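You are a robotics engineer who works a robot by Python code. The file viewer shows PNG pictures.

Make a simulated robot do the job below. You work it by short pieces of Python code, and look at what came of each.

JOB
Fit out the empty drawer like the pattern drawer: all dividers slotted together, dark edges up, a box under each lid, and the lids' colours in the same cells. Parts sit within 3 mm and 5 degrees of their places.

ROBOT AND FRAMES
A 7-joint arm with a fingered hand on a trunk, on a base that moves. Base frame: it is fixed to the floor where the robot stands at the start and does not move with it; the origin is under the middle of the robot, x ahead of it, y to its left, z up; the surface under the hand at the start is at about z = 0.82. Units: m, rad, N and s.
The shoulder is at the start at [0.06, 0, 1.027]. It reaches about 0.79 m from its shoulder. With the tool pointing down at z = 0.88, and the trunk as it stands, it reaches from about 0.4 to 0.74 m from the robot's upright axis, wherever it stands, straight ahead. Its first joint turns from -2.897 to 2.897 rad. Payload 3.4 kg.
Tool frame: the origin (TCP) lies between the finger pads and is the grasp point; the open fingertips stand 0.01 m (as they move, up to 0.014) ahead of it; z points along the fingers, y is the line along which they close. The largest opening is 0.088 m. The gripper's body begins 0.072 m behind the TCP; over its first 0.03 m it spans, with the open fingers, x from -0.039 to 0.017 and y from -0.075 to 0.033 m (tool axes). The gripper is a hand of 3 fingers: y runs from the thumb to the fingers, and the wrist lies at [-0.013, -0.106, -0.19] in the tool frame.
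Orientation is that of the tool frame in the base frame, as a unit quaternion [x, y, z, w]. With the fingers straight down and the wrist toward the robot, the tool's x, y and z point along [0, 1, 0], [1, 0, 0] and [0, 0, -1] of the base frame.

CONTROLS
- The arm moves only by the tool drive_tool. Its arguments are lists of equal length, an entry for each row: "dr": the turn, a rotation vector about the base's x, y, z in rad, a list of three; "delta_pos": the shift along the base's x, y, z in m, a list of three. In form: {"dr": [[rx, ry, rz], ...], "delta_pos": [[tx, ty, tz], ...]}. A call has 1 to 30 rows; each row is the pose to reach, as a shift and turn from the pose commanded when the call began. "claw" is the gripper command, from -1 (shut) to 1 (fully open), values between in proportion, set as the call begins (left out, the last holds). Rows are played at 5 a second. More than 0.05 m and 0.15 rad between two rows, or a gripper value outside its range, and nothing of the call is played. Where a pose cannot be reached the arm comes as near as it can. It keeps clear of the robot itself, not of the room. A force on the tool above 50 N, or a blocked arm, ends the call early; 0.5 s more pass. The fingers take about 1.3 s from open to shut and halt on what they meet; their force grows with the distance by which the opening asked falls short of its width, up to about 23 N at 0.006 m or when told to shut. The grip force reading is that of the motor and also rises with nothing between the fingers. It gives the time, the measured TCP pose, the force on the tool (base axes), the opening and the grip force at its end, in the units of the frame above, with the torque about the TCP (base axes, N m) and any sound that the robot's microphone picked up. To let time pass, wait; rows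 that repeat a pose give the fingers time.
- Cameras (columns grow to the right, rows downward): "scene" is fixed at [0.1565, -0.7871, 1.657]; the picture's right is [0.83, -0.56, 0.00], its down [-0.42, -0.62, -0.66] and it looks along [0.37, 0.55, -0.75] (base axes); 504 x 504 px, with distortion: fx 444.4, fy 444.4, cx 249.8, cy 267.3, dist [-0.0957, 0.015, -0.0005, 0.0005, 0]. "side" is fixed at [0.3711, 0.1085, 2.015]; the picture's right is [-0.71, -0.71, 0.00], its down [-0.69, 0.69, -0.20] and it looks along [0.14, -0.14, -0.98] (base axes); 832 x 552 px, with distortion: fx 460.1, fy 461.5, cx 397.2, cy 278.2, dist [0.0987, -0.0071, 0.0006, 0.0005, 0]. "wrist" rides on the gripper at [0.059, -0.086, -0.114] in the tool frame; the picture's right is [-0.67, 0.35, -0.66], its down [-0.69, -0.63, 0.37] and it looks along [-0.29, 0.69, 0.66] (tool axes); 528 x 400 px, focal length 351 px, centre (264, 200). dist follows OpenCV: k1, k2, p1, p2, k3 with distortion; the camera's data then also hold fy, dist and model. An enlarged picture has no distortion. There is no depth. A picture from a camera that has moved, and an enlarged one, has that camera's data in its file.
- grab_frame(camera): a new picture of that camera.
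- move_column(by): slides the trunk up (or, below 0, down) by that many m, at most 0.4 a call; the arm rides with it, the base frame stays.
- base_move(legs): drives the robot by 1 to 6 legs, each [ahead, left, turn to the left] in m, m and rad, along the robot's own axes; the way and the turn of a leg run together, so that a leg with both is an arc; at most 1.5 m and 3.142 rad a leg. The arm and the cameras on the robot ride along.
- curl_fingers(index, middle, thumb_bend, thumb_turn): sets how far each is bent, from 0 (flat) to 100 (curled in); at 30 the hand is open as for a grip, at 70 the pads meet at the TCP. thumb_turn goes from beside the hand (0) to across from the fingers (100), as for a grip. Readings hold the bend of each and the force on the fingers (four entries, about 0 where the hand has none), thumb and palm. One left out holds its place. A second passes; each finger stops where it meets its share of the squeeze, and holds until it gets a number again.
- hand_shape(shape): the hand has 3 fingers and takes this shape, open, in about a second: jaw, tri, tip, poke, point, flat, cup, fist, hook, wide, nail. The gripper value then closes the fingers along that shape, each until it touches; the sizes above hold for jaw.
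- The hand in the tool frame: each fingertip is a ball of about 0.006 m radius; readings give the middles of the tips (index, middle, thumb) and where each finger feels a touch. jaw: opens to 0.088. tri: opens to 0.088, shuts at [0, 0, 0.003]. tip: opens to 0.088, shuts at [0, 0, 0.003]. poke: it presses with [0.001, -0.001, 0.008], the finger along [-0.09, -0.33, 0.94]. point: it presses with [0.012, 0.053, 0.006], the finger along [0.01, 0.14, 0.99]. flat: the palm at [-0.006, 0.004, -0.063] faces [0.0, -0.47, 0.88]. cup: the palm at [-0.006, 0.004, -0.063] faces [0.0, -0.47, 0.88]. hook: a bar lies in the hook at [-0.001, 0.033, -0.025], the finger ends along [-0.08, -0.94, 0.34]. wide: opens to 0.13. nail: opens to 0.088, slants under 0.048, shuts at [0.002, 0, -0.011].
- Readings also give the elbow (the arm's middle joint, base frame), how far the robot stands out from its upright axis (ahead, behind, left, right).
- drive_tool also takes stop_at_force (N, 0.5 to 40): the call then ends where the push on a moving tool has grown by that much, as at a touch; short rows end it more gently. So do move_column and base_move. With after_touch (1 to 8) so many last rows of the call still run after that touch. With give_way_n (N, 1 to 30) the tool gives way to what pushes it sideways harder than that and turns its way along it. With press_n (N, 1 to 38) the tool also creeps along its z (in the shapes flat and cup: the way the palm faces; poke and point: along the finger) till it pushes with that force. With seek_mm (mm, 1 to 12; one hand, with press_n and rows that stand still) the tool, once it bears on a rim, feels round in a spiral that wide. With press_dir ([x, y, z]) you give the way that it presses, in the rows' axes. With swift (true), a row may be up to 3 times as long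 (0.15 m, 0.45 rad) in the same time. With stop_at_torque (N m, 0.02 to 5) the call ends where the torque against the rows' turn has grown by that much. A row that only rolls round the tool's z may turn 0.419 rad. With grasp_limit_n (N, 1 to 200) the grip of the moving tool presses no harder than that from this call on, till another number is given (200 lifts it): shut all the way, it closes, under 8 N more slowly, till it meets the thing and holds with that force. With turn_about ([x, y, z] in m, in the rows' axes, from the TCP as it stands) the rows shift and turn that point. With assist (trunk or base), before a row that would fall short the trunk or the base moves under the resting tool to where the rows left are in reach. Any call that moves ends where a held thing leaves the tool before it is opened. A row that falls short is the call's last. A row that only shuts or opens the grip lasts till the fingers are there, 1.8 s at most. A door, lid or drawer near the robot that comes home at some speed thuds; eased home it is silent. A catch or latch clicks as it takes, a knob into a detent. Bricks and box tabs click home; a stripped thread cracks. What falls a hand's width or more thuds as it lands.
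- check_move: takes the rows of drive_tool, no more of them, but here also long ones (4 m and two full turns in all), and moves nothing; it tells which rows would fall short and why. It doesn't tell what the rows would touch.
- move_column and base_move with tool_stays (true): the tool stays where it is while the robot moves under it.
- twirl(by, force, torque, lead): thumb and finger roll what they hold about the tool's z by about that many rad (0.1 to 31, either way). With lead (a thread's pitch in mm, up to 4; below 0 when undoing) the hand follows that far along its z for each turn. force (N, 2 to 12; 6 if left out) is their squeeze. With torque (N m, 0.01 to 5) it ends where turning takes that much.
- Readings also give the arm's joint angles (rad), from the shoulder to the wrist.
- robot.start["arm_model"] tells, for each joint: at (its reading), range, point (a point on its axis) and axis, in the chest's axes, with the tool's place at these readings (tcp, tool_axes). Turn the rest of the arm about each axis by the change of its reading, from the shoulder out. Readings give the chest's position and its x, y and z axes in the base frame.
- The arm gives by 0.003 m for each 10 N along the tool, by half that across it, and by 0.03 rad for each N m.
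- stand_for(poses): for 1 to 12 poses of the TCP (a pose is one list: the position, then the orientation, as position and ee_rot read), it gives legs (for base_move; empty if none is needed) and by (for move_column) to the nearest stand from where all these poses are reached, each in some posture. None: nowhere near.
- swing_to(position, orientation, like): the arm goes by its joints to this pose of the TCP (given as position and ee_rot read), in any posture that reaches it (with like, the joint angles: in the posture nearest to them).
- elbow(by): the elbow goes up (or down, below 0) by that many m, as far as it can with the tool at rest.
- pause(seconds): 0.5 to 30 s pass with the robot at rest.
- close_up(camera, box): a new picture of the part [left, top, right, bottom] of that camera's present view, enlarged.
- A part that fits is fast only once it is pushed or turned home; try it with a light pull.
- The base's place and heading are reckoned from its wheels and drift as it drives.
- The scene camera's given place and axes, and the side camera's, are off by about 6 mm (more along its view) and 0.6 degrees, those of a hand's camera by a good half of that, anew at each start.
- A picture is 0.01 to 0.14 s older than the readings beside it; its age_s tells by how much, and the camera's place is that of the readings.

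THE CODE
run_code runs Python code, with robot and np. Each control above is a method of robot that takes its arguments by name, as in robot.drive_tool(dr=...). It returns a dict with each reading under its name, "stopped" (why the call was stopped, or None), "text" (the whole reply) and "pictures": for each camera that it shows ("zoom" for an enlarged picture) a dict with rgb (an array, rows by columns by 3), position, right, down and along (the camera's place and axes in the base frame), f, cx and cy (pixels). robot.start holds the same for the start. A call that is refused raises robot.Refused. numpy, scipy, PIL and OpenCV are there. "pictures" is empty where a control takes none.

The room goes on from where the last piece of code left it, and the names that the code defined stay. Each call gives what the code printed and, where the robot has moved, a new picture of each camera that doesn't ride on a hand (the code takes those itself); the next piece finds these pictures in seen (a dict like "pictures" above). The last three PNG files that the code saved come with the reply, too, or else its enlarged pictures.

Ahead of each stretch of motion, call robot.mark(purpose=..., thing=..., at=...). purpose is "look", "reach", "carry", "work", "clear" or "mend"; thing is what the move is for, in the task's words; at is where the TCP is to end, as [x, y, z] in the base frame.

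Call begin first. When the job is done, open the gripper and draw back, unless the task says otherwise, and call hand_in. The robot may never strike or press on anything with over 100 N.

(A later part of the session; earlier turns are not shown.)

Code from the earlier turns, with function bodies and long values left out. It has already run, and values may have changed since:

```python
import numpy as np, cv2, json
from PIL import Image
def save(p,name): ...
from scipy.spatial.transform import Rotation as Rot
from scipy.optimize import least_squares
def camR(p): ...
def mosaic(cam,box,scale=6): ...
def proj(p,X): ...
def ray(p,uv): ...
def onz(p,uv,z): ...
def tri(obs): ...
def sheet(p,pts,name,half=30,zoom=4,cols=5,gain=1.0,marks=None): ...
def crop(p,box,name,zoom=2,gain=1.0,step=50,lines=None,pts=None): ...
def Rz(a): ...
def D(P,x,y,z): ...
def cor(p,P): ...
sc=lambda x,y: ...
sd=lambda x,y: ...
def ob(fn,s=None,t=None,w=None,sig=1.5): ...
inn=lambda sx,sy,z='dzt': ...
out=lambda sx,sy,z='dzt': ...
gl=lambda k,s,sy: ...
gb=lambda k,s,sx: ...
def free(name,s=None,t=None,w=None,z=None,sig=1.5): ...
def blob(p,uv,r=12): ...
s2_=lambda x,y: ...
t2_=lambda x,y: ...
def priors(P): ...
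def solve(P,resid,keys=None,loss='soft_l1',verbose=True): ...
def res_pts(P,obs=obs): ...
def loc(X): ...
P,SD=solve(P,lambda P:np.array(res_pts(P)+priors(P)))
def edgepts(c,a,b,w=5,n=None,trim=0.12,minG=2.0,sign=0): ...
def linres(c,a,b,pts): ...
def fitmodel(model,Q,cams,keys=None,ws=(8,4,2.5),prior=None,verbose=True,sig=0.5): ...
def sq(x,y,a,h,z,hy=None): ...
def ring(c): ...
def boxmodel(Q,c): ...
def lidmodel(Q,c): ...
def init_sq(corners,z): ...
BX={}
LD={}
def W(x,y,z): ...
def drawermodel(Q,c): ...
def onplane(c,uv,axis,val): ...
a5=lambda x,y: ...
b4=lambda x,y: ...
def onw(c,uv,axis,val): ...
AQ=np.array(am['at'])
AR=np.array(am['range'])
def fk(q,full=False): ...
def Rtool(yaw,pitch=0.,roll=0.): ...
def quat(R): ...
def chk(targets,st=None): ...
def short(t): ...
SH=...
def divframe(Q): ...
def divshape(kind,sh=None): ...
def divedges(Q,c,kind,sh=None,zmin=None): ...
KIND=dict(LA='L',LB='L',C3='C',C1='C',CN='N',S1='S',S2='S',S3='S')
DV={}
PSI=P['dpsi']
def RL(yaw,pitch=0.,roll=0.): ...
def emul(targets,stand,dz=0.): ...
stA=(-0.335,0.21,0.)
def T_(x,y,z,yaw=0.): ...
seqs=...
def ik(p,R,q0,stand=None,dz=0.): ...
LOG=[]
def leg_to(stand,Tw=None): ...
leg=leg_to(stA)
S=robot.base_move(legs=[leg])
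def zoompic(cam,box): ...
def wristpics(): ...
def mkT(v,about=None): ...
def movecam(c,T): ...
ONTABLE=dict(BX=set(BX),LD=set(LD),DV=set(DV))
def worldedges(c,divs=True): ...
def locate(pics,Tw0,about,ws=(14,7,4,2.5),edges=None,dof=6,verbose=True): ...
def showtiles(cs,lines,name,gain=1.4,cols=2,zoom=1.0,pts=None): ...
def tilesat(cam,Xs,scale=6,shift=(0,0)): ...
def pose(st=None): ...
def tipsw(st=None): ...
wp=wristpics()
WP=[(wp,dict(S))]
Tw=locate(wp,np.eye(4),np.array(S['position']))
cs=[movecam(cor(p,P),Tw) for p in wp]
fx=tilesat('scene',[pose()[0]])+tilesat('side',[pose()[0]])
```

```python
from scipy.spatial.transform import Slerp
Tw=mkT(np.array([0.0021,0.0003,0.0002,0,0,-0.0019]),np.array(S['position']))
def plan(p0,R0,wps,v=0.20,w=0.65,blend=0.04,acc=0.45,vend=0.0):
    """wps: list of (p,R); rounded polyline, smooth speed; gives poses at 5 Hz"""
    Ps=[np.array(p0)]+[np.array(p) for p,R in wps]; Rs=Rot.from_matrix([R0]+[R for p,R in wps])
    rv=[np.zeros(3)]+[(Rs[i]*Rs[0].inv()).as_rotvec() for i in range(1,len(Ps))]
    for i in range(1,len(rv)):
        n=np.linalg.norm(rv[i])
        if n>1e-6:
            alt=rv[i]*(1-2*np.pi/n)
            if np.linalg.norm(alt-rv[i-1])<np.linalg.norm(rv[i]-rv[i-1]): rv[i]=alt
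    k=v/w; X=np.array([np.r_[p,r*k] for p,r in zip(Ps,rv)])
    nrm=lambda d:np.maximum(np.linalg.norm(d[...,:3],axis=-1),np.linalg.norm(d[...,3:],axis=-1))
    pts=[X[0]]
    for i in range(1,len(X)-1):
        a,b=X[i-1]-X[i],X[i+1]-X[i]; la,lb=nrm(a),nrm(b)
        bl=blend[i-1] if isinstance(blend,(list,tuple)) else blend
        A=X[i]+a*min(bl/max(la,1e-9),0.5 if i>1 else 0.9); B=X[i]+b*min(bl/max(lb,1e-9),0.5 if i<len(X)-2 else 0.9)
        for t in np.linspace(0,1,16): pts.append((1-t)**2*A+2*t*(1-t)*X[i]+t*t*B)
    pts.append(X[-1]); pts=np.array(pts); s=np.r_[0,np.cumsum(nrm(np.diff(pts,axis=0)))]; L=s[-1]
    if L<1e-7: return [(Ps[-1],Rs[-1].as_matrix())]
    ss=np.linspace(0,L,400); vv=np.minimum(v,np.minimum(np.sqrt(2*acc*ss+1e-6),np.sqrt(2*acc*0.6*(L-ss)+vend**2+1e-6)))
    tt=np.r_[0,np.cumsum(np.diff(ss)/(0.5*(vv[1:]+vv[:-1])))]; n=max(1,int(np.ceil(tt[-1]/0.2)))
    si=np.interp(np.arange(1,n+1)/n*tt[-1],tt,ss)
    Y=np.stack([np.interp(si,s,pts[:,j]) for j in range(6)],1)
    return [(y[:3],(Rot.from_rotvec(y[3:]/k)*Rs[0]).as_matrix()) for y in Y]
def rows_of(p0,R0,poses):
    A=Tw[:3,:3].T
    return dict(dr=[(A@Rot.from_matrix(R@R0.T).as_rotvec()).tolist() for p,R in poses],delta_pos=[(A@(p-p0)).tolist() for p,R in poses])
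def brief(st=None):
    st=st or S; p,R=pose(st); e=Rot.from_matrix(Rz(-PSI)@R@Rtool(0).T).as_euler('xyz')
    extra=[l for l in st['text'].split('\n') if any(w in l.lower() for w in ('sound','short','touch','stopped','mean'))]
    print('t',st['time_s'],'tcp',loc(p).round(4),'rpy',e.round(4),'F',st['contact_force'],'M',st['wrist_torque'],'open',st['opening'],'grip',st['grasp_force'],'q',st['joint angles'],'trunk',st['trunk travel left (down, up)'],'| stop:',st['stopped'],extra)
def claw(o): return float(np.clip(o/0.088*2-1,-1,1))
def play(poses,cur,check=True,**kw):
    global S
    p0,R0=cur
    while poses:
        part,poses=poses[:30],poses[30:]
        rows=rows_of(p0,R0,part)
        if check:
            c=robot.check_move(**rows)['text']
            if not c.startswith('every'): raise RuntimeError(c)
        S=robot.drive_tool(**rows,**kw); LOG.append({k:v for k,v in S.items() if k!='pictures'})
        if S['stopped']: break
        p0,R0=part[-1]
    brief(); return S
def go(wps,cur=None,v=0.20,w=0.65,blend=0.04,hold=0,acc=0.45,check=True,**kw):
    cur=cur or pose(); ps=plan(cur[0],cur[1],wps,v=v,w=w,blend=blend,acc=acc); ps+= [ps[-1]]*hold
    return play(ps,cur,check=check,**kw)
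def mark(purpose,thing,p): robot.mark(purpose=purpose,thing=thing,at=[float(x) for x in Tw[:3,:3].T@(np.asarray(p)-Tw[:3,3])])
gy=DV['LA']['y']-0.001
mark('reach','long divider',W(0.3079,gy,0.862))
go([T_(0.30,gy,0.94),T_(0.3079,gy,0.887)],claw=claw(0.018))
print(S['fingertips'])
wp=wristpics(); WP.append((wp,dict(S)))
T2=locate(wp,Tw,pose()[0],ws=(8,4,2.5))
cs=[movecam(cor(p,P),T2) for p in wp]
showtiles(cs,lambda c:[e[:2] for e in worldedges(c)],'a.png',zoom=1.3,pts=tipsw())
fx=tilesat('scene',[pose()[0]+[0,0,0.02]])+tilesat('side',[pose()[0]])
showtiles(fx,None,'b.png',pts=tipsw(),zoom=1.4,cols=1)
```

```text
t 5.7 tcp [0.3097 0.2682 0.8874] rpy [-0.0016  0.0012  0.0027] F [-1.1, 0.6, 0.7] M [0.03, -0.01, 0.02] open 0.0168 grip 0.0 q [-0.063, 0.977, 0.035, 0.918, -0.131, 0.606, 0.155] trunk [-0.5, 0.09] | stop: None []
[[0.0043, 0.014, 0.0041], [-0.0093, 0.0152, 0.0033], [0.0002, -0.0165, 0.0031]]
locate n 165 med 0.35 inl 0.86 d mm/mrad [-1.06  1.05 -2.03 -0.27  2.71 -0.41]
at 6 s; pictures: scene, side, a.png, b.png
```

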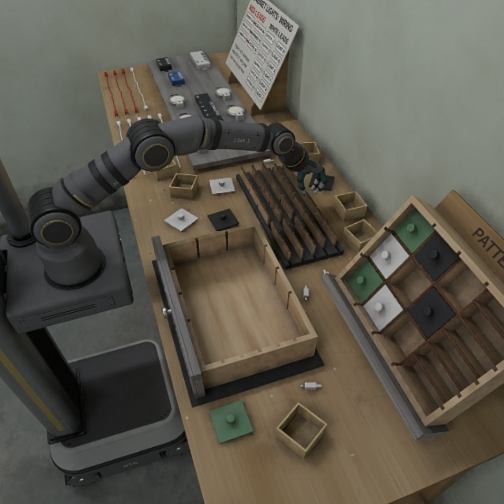

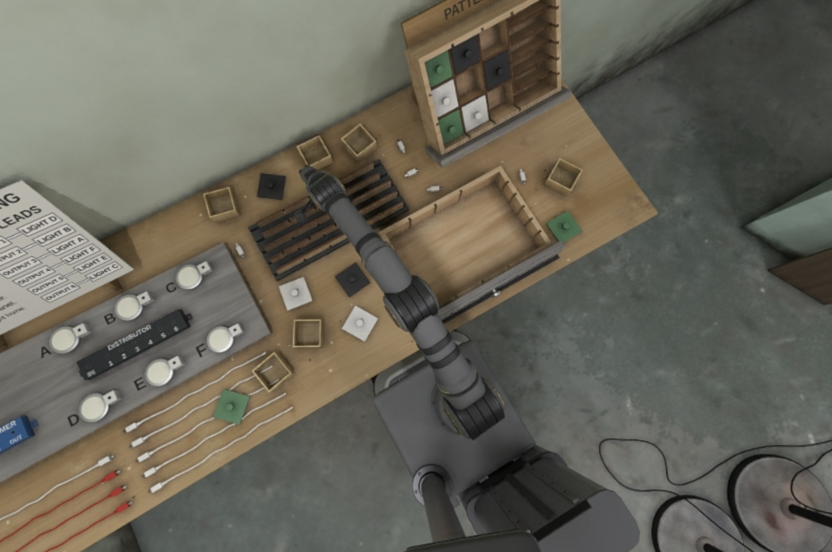

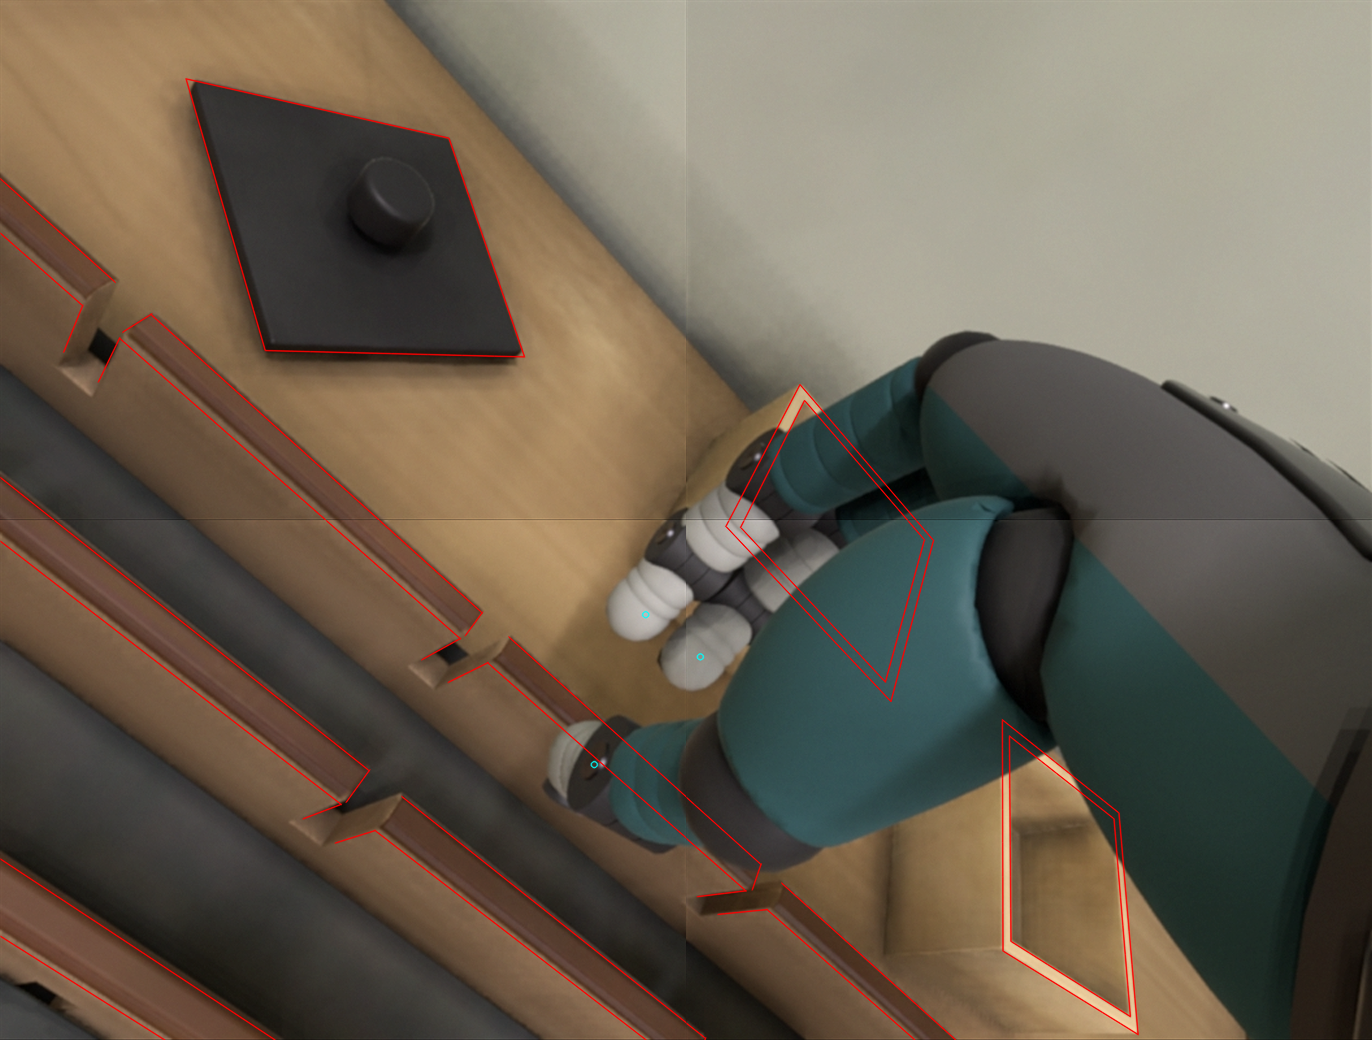

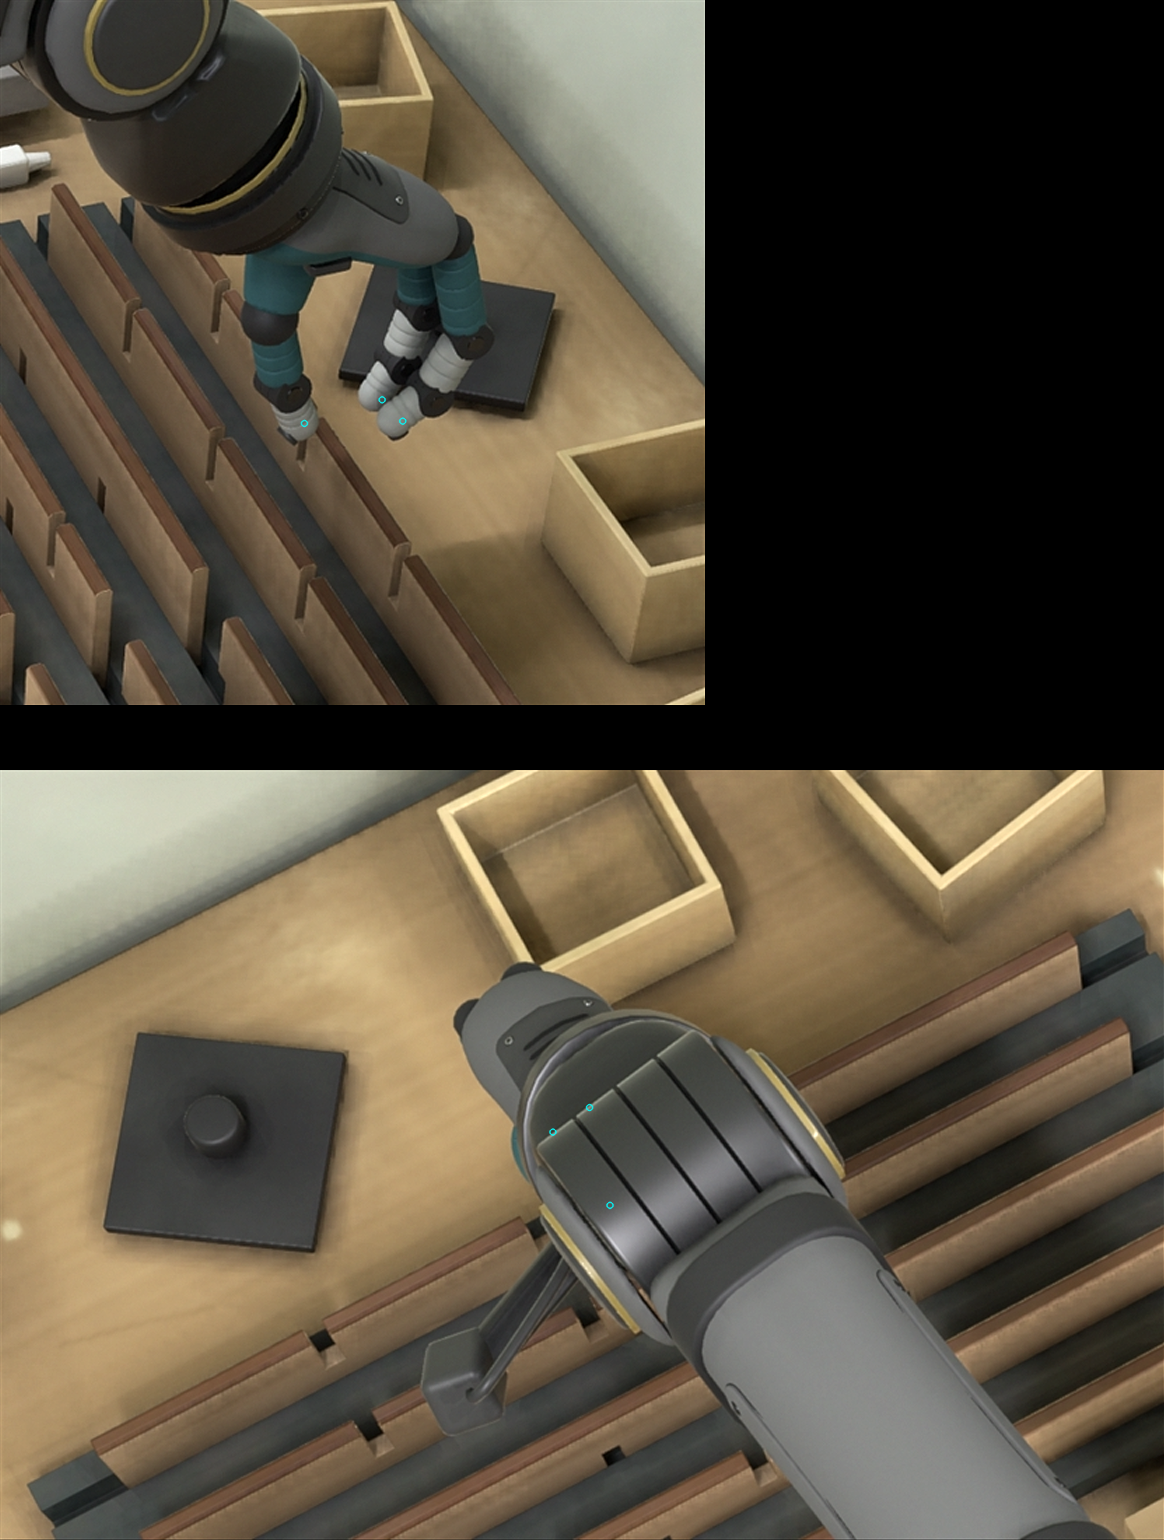

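```python
Tw=T2
p_,R_=pose()
def toolpt(c,uv,xt):
    o,d=ray(c,uv); o=R_.T@(o-p_); d=R_.T@d; return o+d*(xt-o[0])/d[0]
for nm,uv,xt in (('tip',(396,417),-0.0093),('DIP',(436,403),-0.0165),('PIP',(477,346),-0.019),('MCP',(461,237),-0.021),('thumb tip',(297,421),0),('thumbIP',(281,395),-0.008),('thumbMP',(271,322),-0.004)):
    print(nm,toolpt(fx[0],np.array(uv)/1.4,xt))
GZ=0.8690-0.0085+0.003   # TCP height: tip centres 8.5 mm under the top edge
mark('reach','long divider',W(0.3079,gy,GZ))
go([T_(0.3085,gy,GZ)],v=0.06)
S=robot.drive_tool(dr=[[0,0,0]],delta_pos=[[0,0,0]],claw=-1); brief(); print(S['text'])
```

```text
tip [-0.0093  0.0144 -0.0003]
DIP [-0.0165  0.0245 -0.0089]
PIP [-0.019   0.0351 -0.0313]
MCP [-0.021   0.0218 -0.0786]
thumb tip [-0.     -0.0176  0.0001]
thumbIP [-0.008  -0.0288 -0.0195]
thumbMP [-0.004  -0.0333 -0.047 ]
t 6.7 tcp [0.3071 0.2702 0.8635] rpy [-0.0026  0.0038  0.0023] F [0.6, 0.4, 0.7] M [0.03, 0.04, 0.01] open 0.0168 grip 0.1 q [-0.066, 1.005, 0.03, 0.941, -0.133, 0.555, 0.162] trunk [-0.5, 0.09] | stop: None []
t 7.9 tcp [0.3074 0.2699 0.8632] rpy [-0.0026  0.0038  0.0007] F [0.6, -0.2, 0.2] M [0.0, -0.07, -0.01] open 0.0005 grip 23.1 q [-0.066, 1.005, 0.028, 0.941, -0.133, 0.553, 0.164] trunk [-0.5, 0.09] | stop: None ['mean force: [0.3, -0.06, 0.18]', 'touch: [[0.0067, 0.0027, 0.0038], [-0.008, 0.0031, 0.003], [0.0013, -0.0026, 0.0013]]']
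time_s: 7.9
position: [0.8431, -0.074, 0.865]
ee_rot: [0.794, 0.608, -0.001, 0.0]
contact_force: [0.6, -0.2, 0.2]
mean force: [0.3, -0.06, 0.18]
wrist_torque: [0.0, -0.07, -0.01]
opening: 0.0005
grasp_force: 23.1
shape: jaw
bend: [70.0, 70.0, 70.0, 100.0]
finger forces: [15.1, 7.6, 0.1, 0.0, 22.2, 0.0]
fingertips: [[0.0069, 0.0057, 0.0032], [-0.0071, 0.0056, 0.0031], [0.0006, -0.0072, 0.0023]]
touch: [[0.0067, 0.0027, 0.0038], [-0.008, 0.0031, 0.003], [0.0013, -0.0026, 0.0013]]
joint angles: [-0.066, 1.005, 0.028, 0.941, -0.133, 0.553, 0.164]
elbow: [0.4423, -0.0075, 1.1379]
joints allow a turn about the tool's z of: [0.698, -0.698]
trunk travel left (down, up): [-0.5, 0.09]
robot x, y, heading: [0.1509, 0.0553, -0.268]
stands out: [0.745, 0.273, 0.266, 0.267]
chest position: [0.1488, 0.0544, 1.027]
chest axes: [[0.9657, -0.2598, -0.0004], [0.2598, 0.9657, -0.0006], [0.0005, 0.0005, 1.0]]
at 8 s; pictures: scene, side
```

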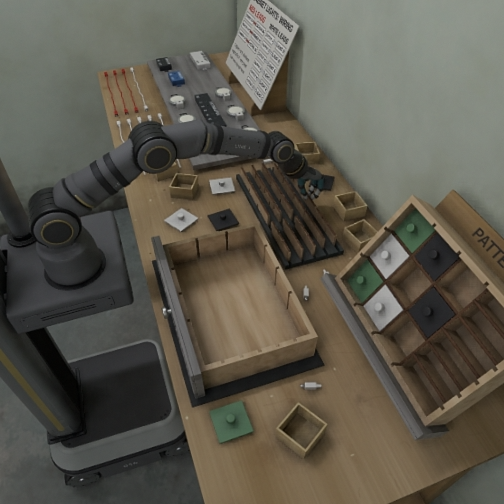

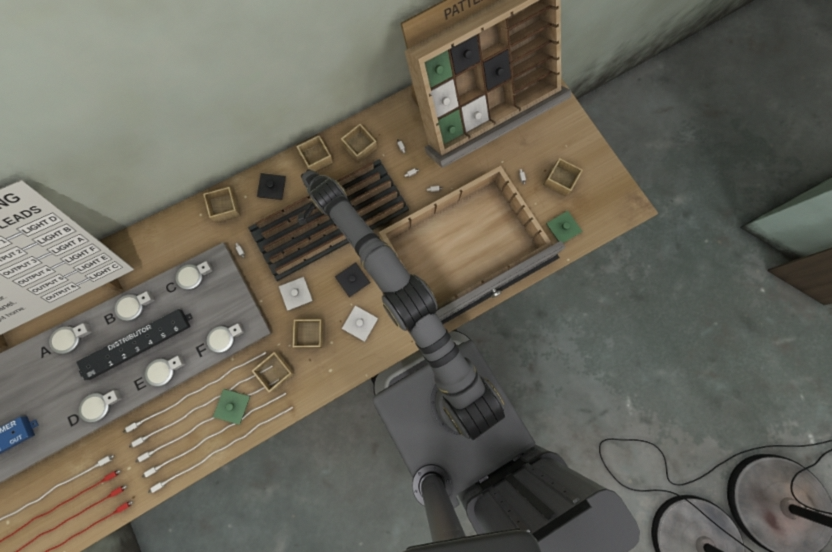

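```python
def div_from_T(T):
    o=loc(T[:3,3]); e=Rot.from_matrix(Rz(-PSI)@T[:3,:3]).as_euler('xyz')
    return dict(x=o[0],y=o[1],z=o[2],pitch=e[0],lean=e[1],yaw=e[2])
def T_of_div(Q):
    o,R=divframe(Q); T=np.eye(4); T[:3,:3]=R; T[:3,3]=o; return T
def Th(st=None):
    p,R=pose(st); T=np.eye(4); T[:3,:3]=R; T[:3,3]=p; return T
G=np.linalg.inv(Th())@T_of_div(DV['LA'])
ONTABLE['DV'].discard('LA')
p,R=pose(); l=loc(p)
mark('carry','long divider',W(0.038,0,0.873))
go([(W(l[0],l[1],0.962),R),(W(0.038,-0.0005,0.962),RL(0)),(W(0.038,-0.0005,0.951),RL(0))],blend=[0.035,0.02],v=0.18)
print(S['fingertips'],S['touch'],S['finger forces'])
Q0=div_from_T(Th()@G); print(Q0)
def divtiles(Q,kind):
    o,R=divframe(Q); L=divshape(kind)[0]; c=lambda y:o+R@np.array([0,y,-0.025])
    if kind=='L': return tilesat('scene',[c(0.11),c(0),c(-0.115)])+tilesat('side',[c(0.09),c(-0.09)])
    if kind=='S': return tilesat('scene',[c(0)])+tilesat('side',[c(0)])
    return tilesat('scene',[c(0.06),c(-0.06)])+tilesat('side',[c(0)])
fx=divtiles(Q0,'L')
ln=lambda c:[e[:2] for e in divedges(Q0,c,'L') if e is not None]
showtiles(fx[:3],ln,'a.png',cols=3,zoom=1.2); showtiles(fx[3:],ln,'b.png',cols=1,zoom=1.3)
```

```text
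t 12.4 tcp [ 0.0394 -0.0005  0.9519] rpy [ 0.0058 -0.0051  0.0035] F [-0.4, 0.1, -1.1] M [-0.03, 0.0, 0.0] open 0.0 grip 22.7 q [0.97, 0.148, 0.279, 1.995, 0.696, 0.6, -1.208] trunk [-0.5, 0.09] | stop: None ['touch: [[0.0063, 0.0034, 0.0037], [-0.0095, 0.0031, 0.003], [0.0009, -0.0033, 0.0034]]']
[[0.0048, 0.0056, 0.0042], [-0.0094, 0.0061, 0.0024], [-0.0003, -0.0062, 0.0012]] [[0.0063, 0.0034, 0.0037], [-0.0095, 0.0031, 0.003], [0.0009, -0.0033, 0.0034]] [15.1, 8.3, 0.1, 0.0, 23.4, 0.0]
{'x': np.float64(0.03979568654538453), 'y': np.float64(-0.00022535249178876992), 'z': np.float64(0.9574452842761463), 'pitch': np.float64(0.008984368023639637), 'lean': np.float64(-0.022525211928492883), 'yaw': np.float64(0.0031791120967309423)}
at 12 s; pictures: scene, side, a.png, b.png
```

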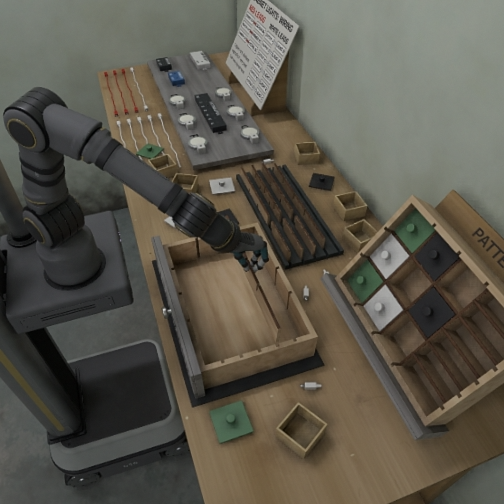

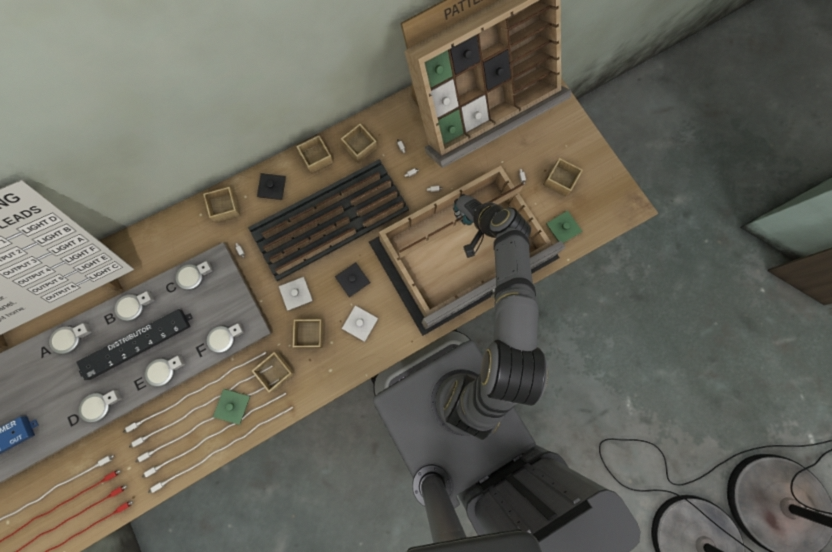

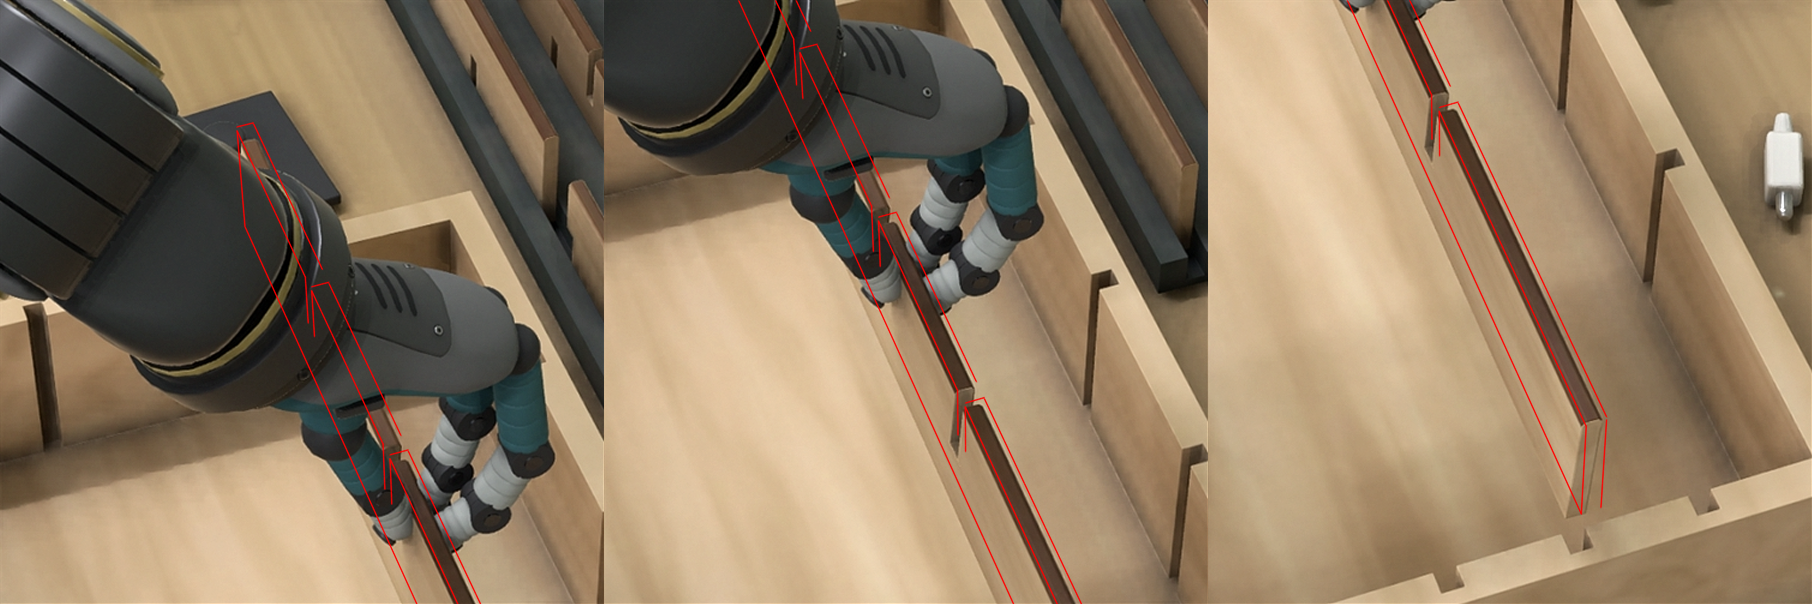

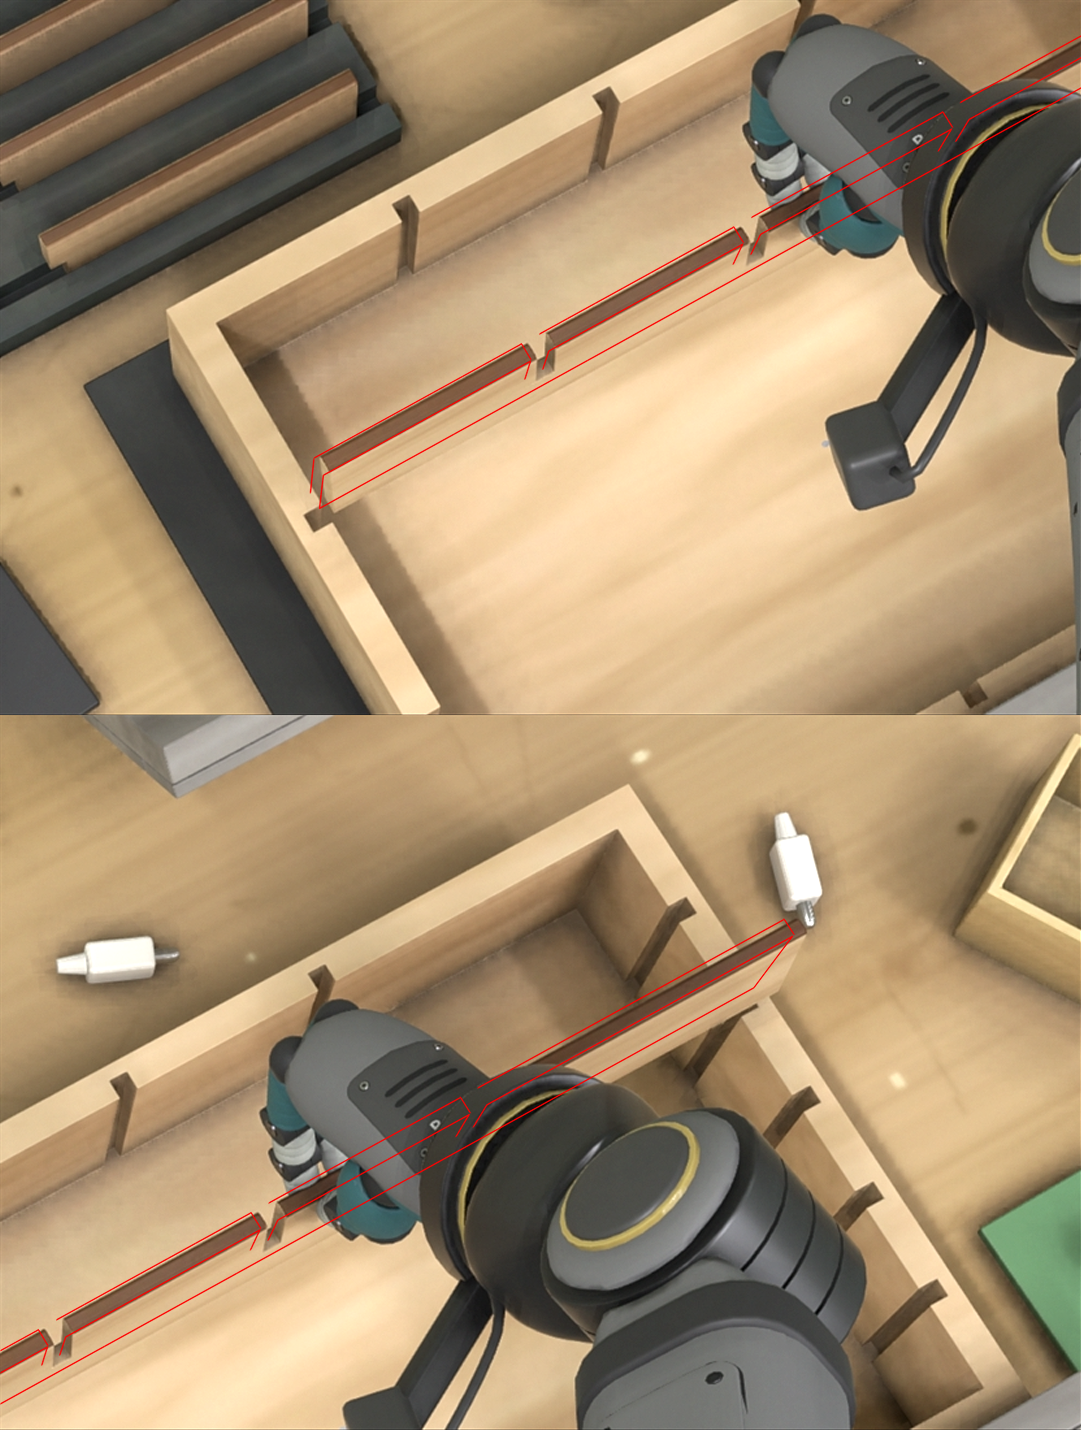

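```python
from scipy.ndimage import gaussian_filter1d
def edgepts2(c,a,b,inside,sign=0,w=5,trim=0.1,minG=1.2,warm=0.10,step=12):
    """sign +1: brighter on the inside; -1: darker inside. The inside must be wood-coloured if warm."""
    if min((np.array([a,b])-c['position'])@c['R'][2])<0.03: return np.zeros((0,2))
    q=proj(c,np.array([a,b,inside])); L=np.linalg.norm(q[1]-q[0])
    if L<4: return np.zeros((0,2))
    t=(q[1]-q[0])/L; nn=np.array([-t[1],t[0]])
    if (q[2]-q[0])@nn<0: nn=-nn
    n=int(np.clip(L/step,2,40)); H,Wd=c['rgb'].shape[:2]; seg=(1-2*trim)*L/n
    if 'F' not in c: c['F']=c['rgb'].astype(np.float32)
    ss=np.arange(-w-4,w+4.01,0.25); out=[]; tt=np.linspace(-seg/2,seg/2,max(3,int(min(seg,30))))
    for i in range(n):
        m=q[0]+t*(trim*L+(i+0.5)*seg)
        if not(w+6<m[0]<Wd-w-6 and w+6<m[1]<H-w-6): continue
        Gd=(m+ss[:,None,None]*nn+tt[None,:,None]*t-0.5).astype(np.float32)
        pr=cv2.remap(c['F'],Gd[...,0],Gd[...,1],cv2.INTER_LINEAR,borderMode=cv2.BORDER_REPLICATE).mean(1)
        g3=gaussian_filter1d(pr,3,axis=0,order=1)*4; g=np.linalg.norm(g3,axis=1)/np.sqrt(3)
        if sign: g=g*(np.sign(g3.sum(1))==sign)
        if warm is not None:
            ins=np.roll(pr,-10,axis=0); g=g*((ins[:,0]-ins[:,2])/(ins[:,0]+ins[:,2]+1)>warm)
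        g2=g.copy(); g2[:16]=0; g2[-16:]=0; j=int(np.argmax(g2))
        if g[j]<minG or j<=16 or j>=len(g)-17 or min(g[j-1],g[j+1])==0: continue
        d=0.5*(g[j-1]-g[j+1])/(g[j-1]-2*g[j]+g[j+1]-1e-9)
        out.append(m+(ss[j]+0.25*d)*nn)
    return np.array(out).reshape(-1,2)
def hidden(c,X):
    """hidden by the drawer's walls"""
    o=loc(c['position']); X=loc(X); zt=P['dzt']
    if X[2]>=zt: return False
    h=X+(o-X)*(zt-X[2])/(o[2]-X[2])
    if abs(X[0])<0.125 and abs(X[1])<0.18: return abs(h[0])>P['Dx']/2 or abs(h[1])>P['Dy']/2
    return False
def divloc(c,Q,kind,sh=None):
    """edges in the divider's own frame: (a,b,inside,sign)"""
    sh=sh or SH; o,R=divframe(Q); L,tn,bn=divshape(kind,sh); t=sh['T']/2; H=sh['H']; g=sh['nw']/2; r=sh['rr']
    v=R.T@(np.asarray(c['position'])-o); s=1 if v[0]>0 else -1
    d=np.array([v[0],v[2]]); d/=np.linalg.norm(d); far=np.array([-s*(t-r),-r])+r*np.array([-s*d[1],abs(d[0])])
    E=[]; b=[L/2]+[w for y in tn for w in (y+g,y-g)]+[-L/2]; st=sh['strip'] if kind!='S' else sh.get('stripS',0.0)
    steep=abs(d[0])<0.08
    for i in range(0,len(b),2):
        m=(b[i]+b[i+1])/2
        E.append(((far[0],b[i],far[1]),(far[0],b[i+1],far[1]),(0,m,0),-1))
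        E.append(((s*t,b[i],-st),(s*t,b[i+1],-st),(0,m,0),-1))
    for i,y in enumerate(b):
        e=1 if i%2==0 else -1; isend=i in (0,len(b)-1)
        zb=-H if isend and not(kind=='S' and i==0) else -0.023
        if not steep: E.append(((s*t,y,-0.002),(s*t,y,zb),(s*t,y-e*0.004,zb/2),0))
        if isend and e*(v[1]-y)>0.08: E.append(((-s*t,y,-0.002),(-s*t,y,zb),(0,y,zb/2),0))
        if isend and e*(v[1]-y)>0.08: E.append(((-t,y,zb),(t,y,zb),(0,y,zb/2),0))
        if e*(v[1]-y)<0.0: E.append(((-t,y,-0.0004),(t,y,-0.0004),(0,y-e*0.004,0),-1))
        else: E.append(((-t,y,-0.0008),(t,y,-0.0008),(0,y-e*0.004,0),-1))
    if not steep:
        for y in bn:
            for e in (1,-1): E.append(((s*t,y+e*g,-0.023),(s*t,y+e*g,-H),(s*t,y+e*0.008,-0.03),0))
            E.append(((s*t,y+g,-0.023),(s*t,y-g,-0.023),(s*t,y,-0.015),0))
        b=[L/2-(0.006 if kind=='S' else 0)]+[w for y in bn for w in (y+g,y-g)]+[-L/2]
        for i in range(0,len(b),2): E.append(((s*t,b[i],-H),(s*t,b[i+1],-H),(s*t,b[i],-0.03),0))
    return [(np.array(a),np.array(b),np.array(i),sg) for a,b,i,sg in E]
PK=['x','y','z','yaw','pitch','lean']
def fitrigid(Q,cams,locf,ws=(12,8,5,3,2),prior=(0.01,0.01,0.01,0.05,0.05,0.1),Qp=None,verbose=True,warm=0.10,hide=hidden,keys=PK):
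    Q=dict(Q); Qp=Qp or dict(Q)
    for w in ws:
        o,R=divframe(Q); data=[]
        for c in cams:
            A=[];B=[];U=[]
            for a,b,i,sg in locf(c,Q):
                aw,bw=o+R@a,o+R@b
                us=edgepts2(c,aw,bw,o+R@i,sg,w=w*c.get('ws',1),warm=warm)
                if len(us)==0: continue
                q=proj(c,np.array([aw,bw]))
                for u in us:
                    s=np.clip((u-q[0])@(q[1]-q[0])/((q[1]-q[0])@(q[1]-q[0])),0,1)
                    if hide is None or not hide(c,aw+(bw-aw)*s): A.append(a);B.append(b);U.append(u)
            if U: data.append((c,np.array(A),np.array(B),np.array(U)))
        def res(x):
            o,R=divframe({**Q,**dict(zip(keys,x))}); r=[]
            for c,A,B,U in data:
                a=proj(c,o+A@R.T); t=proj(c,o+B@R.T)-a; t/=np.linalg.norm(t,axis=1)[:,None]
                r.append(((U-a)[:,1]*t[:,0]-(U-a)[:,0]*t[:,1])/c.get('sg',1.0))
            return np.concatenate(r+[np.array([(x[i]-Qp[k])/prior[PK.index(k)] for i,k in enumerate(keys)])])
        s=least_squares(res,[Q[k] for k in keys],x_scale=0.001,loss='cauchy',f_scale=max(0.5,w/4)); Q.update(zip(keys,s.x))
    if verbose:
        i=0; txt=[]
        for c,A,B,U in data:
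            r=s.fun[i:i+len(U)]; i+=len(U); txt.append(f"{c['cam']}:{len(U)}/{np.median(np.abs(r)):.2f}")
        print('fit',' '.join(txt),'sd',(np.sqrt(np.diag(np.linalg.pinv(s.jac.T@s.jac)))*1000).round(2))
    return Q
def fitdiv(Q,cams,kind,**kw): return fitrigid(Q,cams,lambda c,Q:divloc(c,Q,kind),**kw)
def report(Q,kind):
    o,R=divframe(Q); L=divshape(kind)[0]
    print({k:round(float(Q[k]),4) for k in PK},'bottom ends',loc(o+R@[0,L/2,-SH['H']]),loc(o+R@[0,-L/2,-SH['H']]))
def lines_of(Q,locf):
    o,R=divframe(Q); return lambda c:[(o+R@a,o+R@b) for a,b,i,s in locf(c,Q) if min((np.array([o+R@a,o+R@b])-c['position'])@c['R'][2])>0.02]
def dlines(Q,kind): return lines_of(Q,lambda c,Q:divloc(c,Q,kind))
wp=wristpics(); WP.append((wp,dict(S)))
T2=locate(wp,Tw,pose()[0],ws=(10,6,4,2.5)); Tw=T2; brief()
cw=[movecam(cor(p,P),T2) for p in wp]
for c in cw: c['sg']=2.0; c['ws']=1.5
Q0=div_from_T(Th()@G)
Q1=fitdiv(Q0,fx,'L'); report(Q1,'L')
Q2=fitdiv(Q1,fx+cw,'L',ws=(4,3,2)); report(Q2,'L')
showtiles(fx[:3],dlines(Q2,'L'),'a.png',cols=3,zoom=1.2); showtiles(fx[3:],dlines(Q2,'L'),'b.png',cols=1,zoom=1.3); showtiles(cw,dlines(Q2,'L'),'c.png',zoom=1.3)
```

```text
locate n 118 med 0.18 inl 0.81 d mm/mrad [ 1.57 -1.33  0.93  1.68  5.86  3.92]
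t 12.4 tcp [ 0.0412 -0.0014  0.9529] rpy [0.0059 0.001  0.0075] F [-0.4, 0.1, -1.1] M [-0.03, 0.0, 0.0] open 0.0 grip 22.7 q [0.97, 0.148, 0.279, 1.995, 0.696, 0.6, -1.208] trunk [-0.5, 0.09] | stop: None ['touch: [[0.0063, 0.0034, 0.0037], [-0.0095, 0.0031, 0.003], [0.0009, -0.0033, 0.0034]]']
fit scene:29/0.59 scene:78/0.46 scene:83/0.50 side:97/0.18 side:105/0.22 sd [0.07 0.12 0.25 0.68 3.99 2.18]
{'x': 0.0386, 'y': -0.0031, 'z': 0.957, 'yaw': -0.0064, 'pitch': -0.0302, 'lean': -0.0871} bottom ends [0.0442 0.168  0.906 ] [ 0.041  -0.1771  0.9164]
fit scene:30/0.52 scene:76/0.51 scene:82/0.65 side:97/0.20 side:104/0.26 wrist:39/0.07 wrist:16/0.28 wrist:25/0.05 sd [0.06 0.13 0.14 0.49 1.76 2.25]
{'x': 0.0385, 'y': -0.003, 'z': 0.9576, 'yaw': -0.0045, 'pitch': -0.0175, 'lean': -0.0873} bottom ends [0.0435 0.1688 0.9088] [ 0.0414 -0.1765  0.9148]
at 12 s; pictures: a.png, b.png, c.png
```

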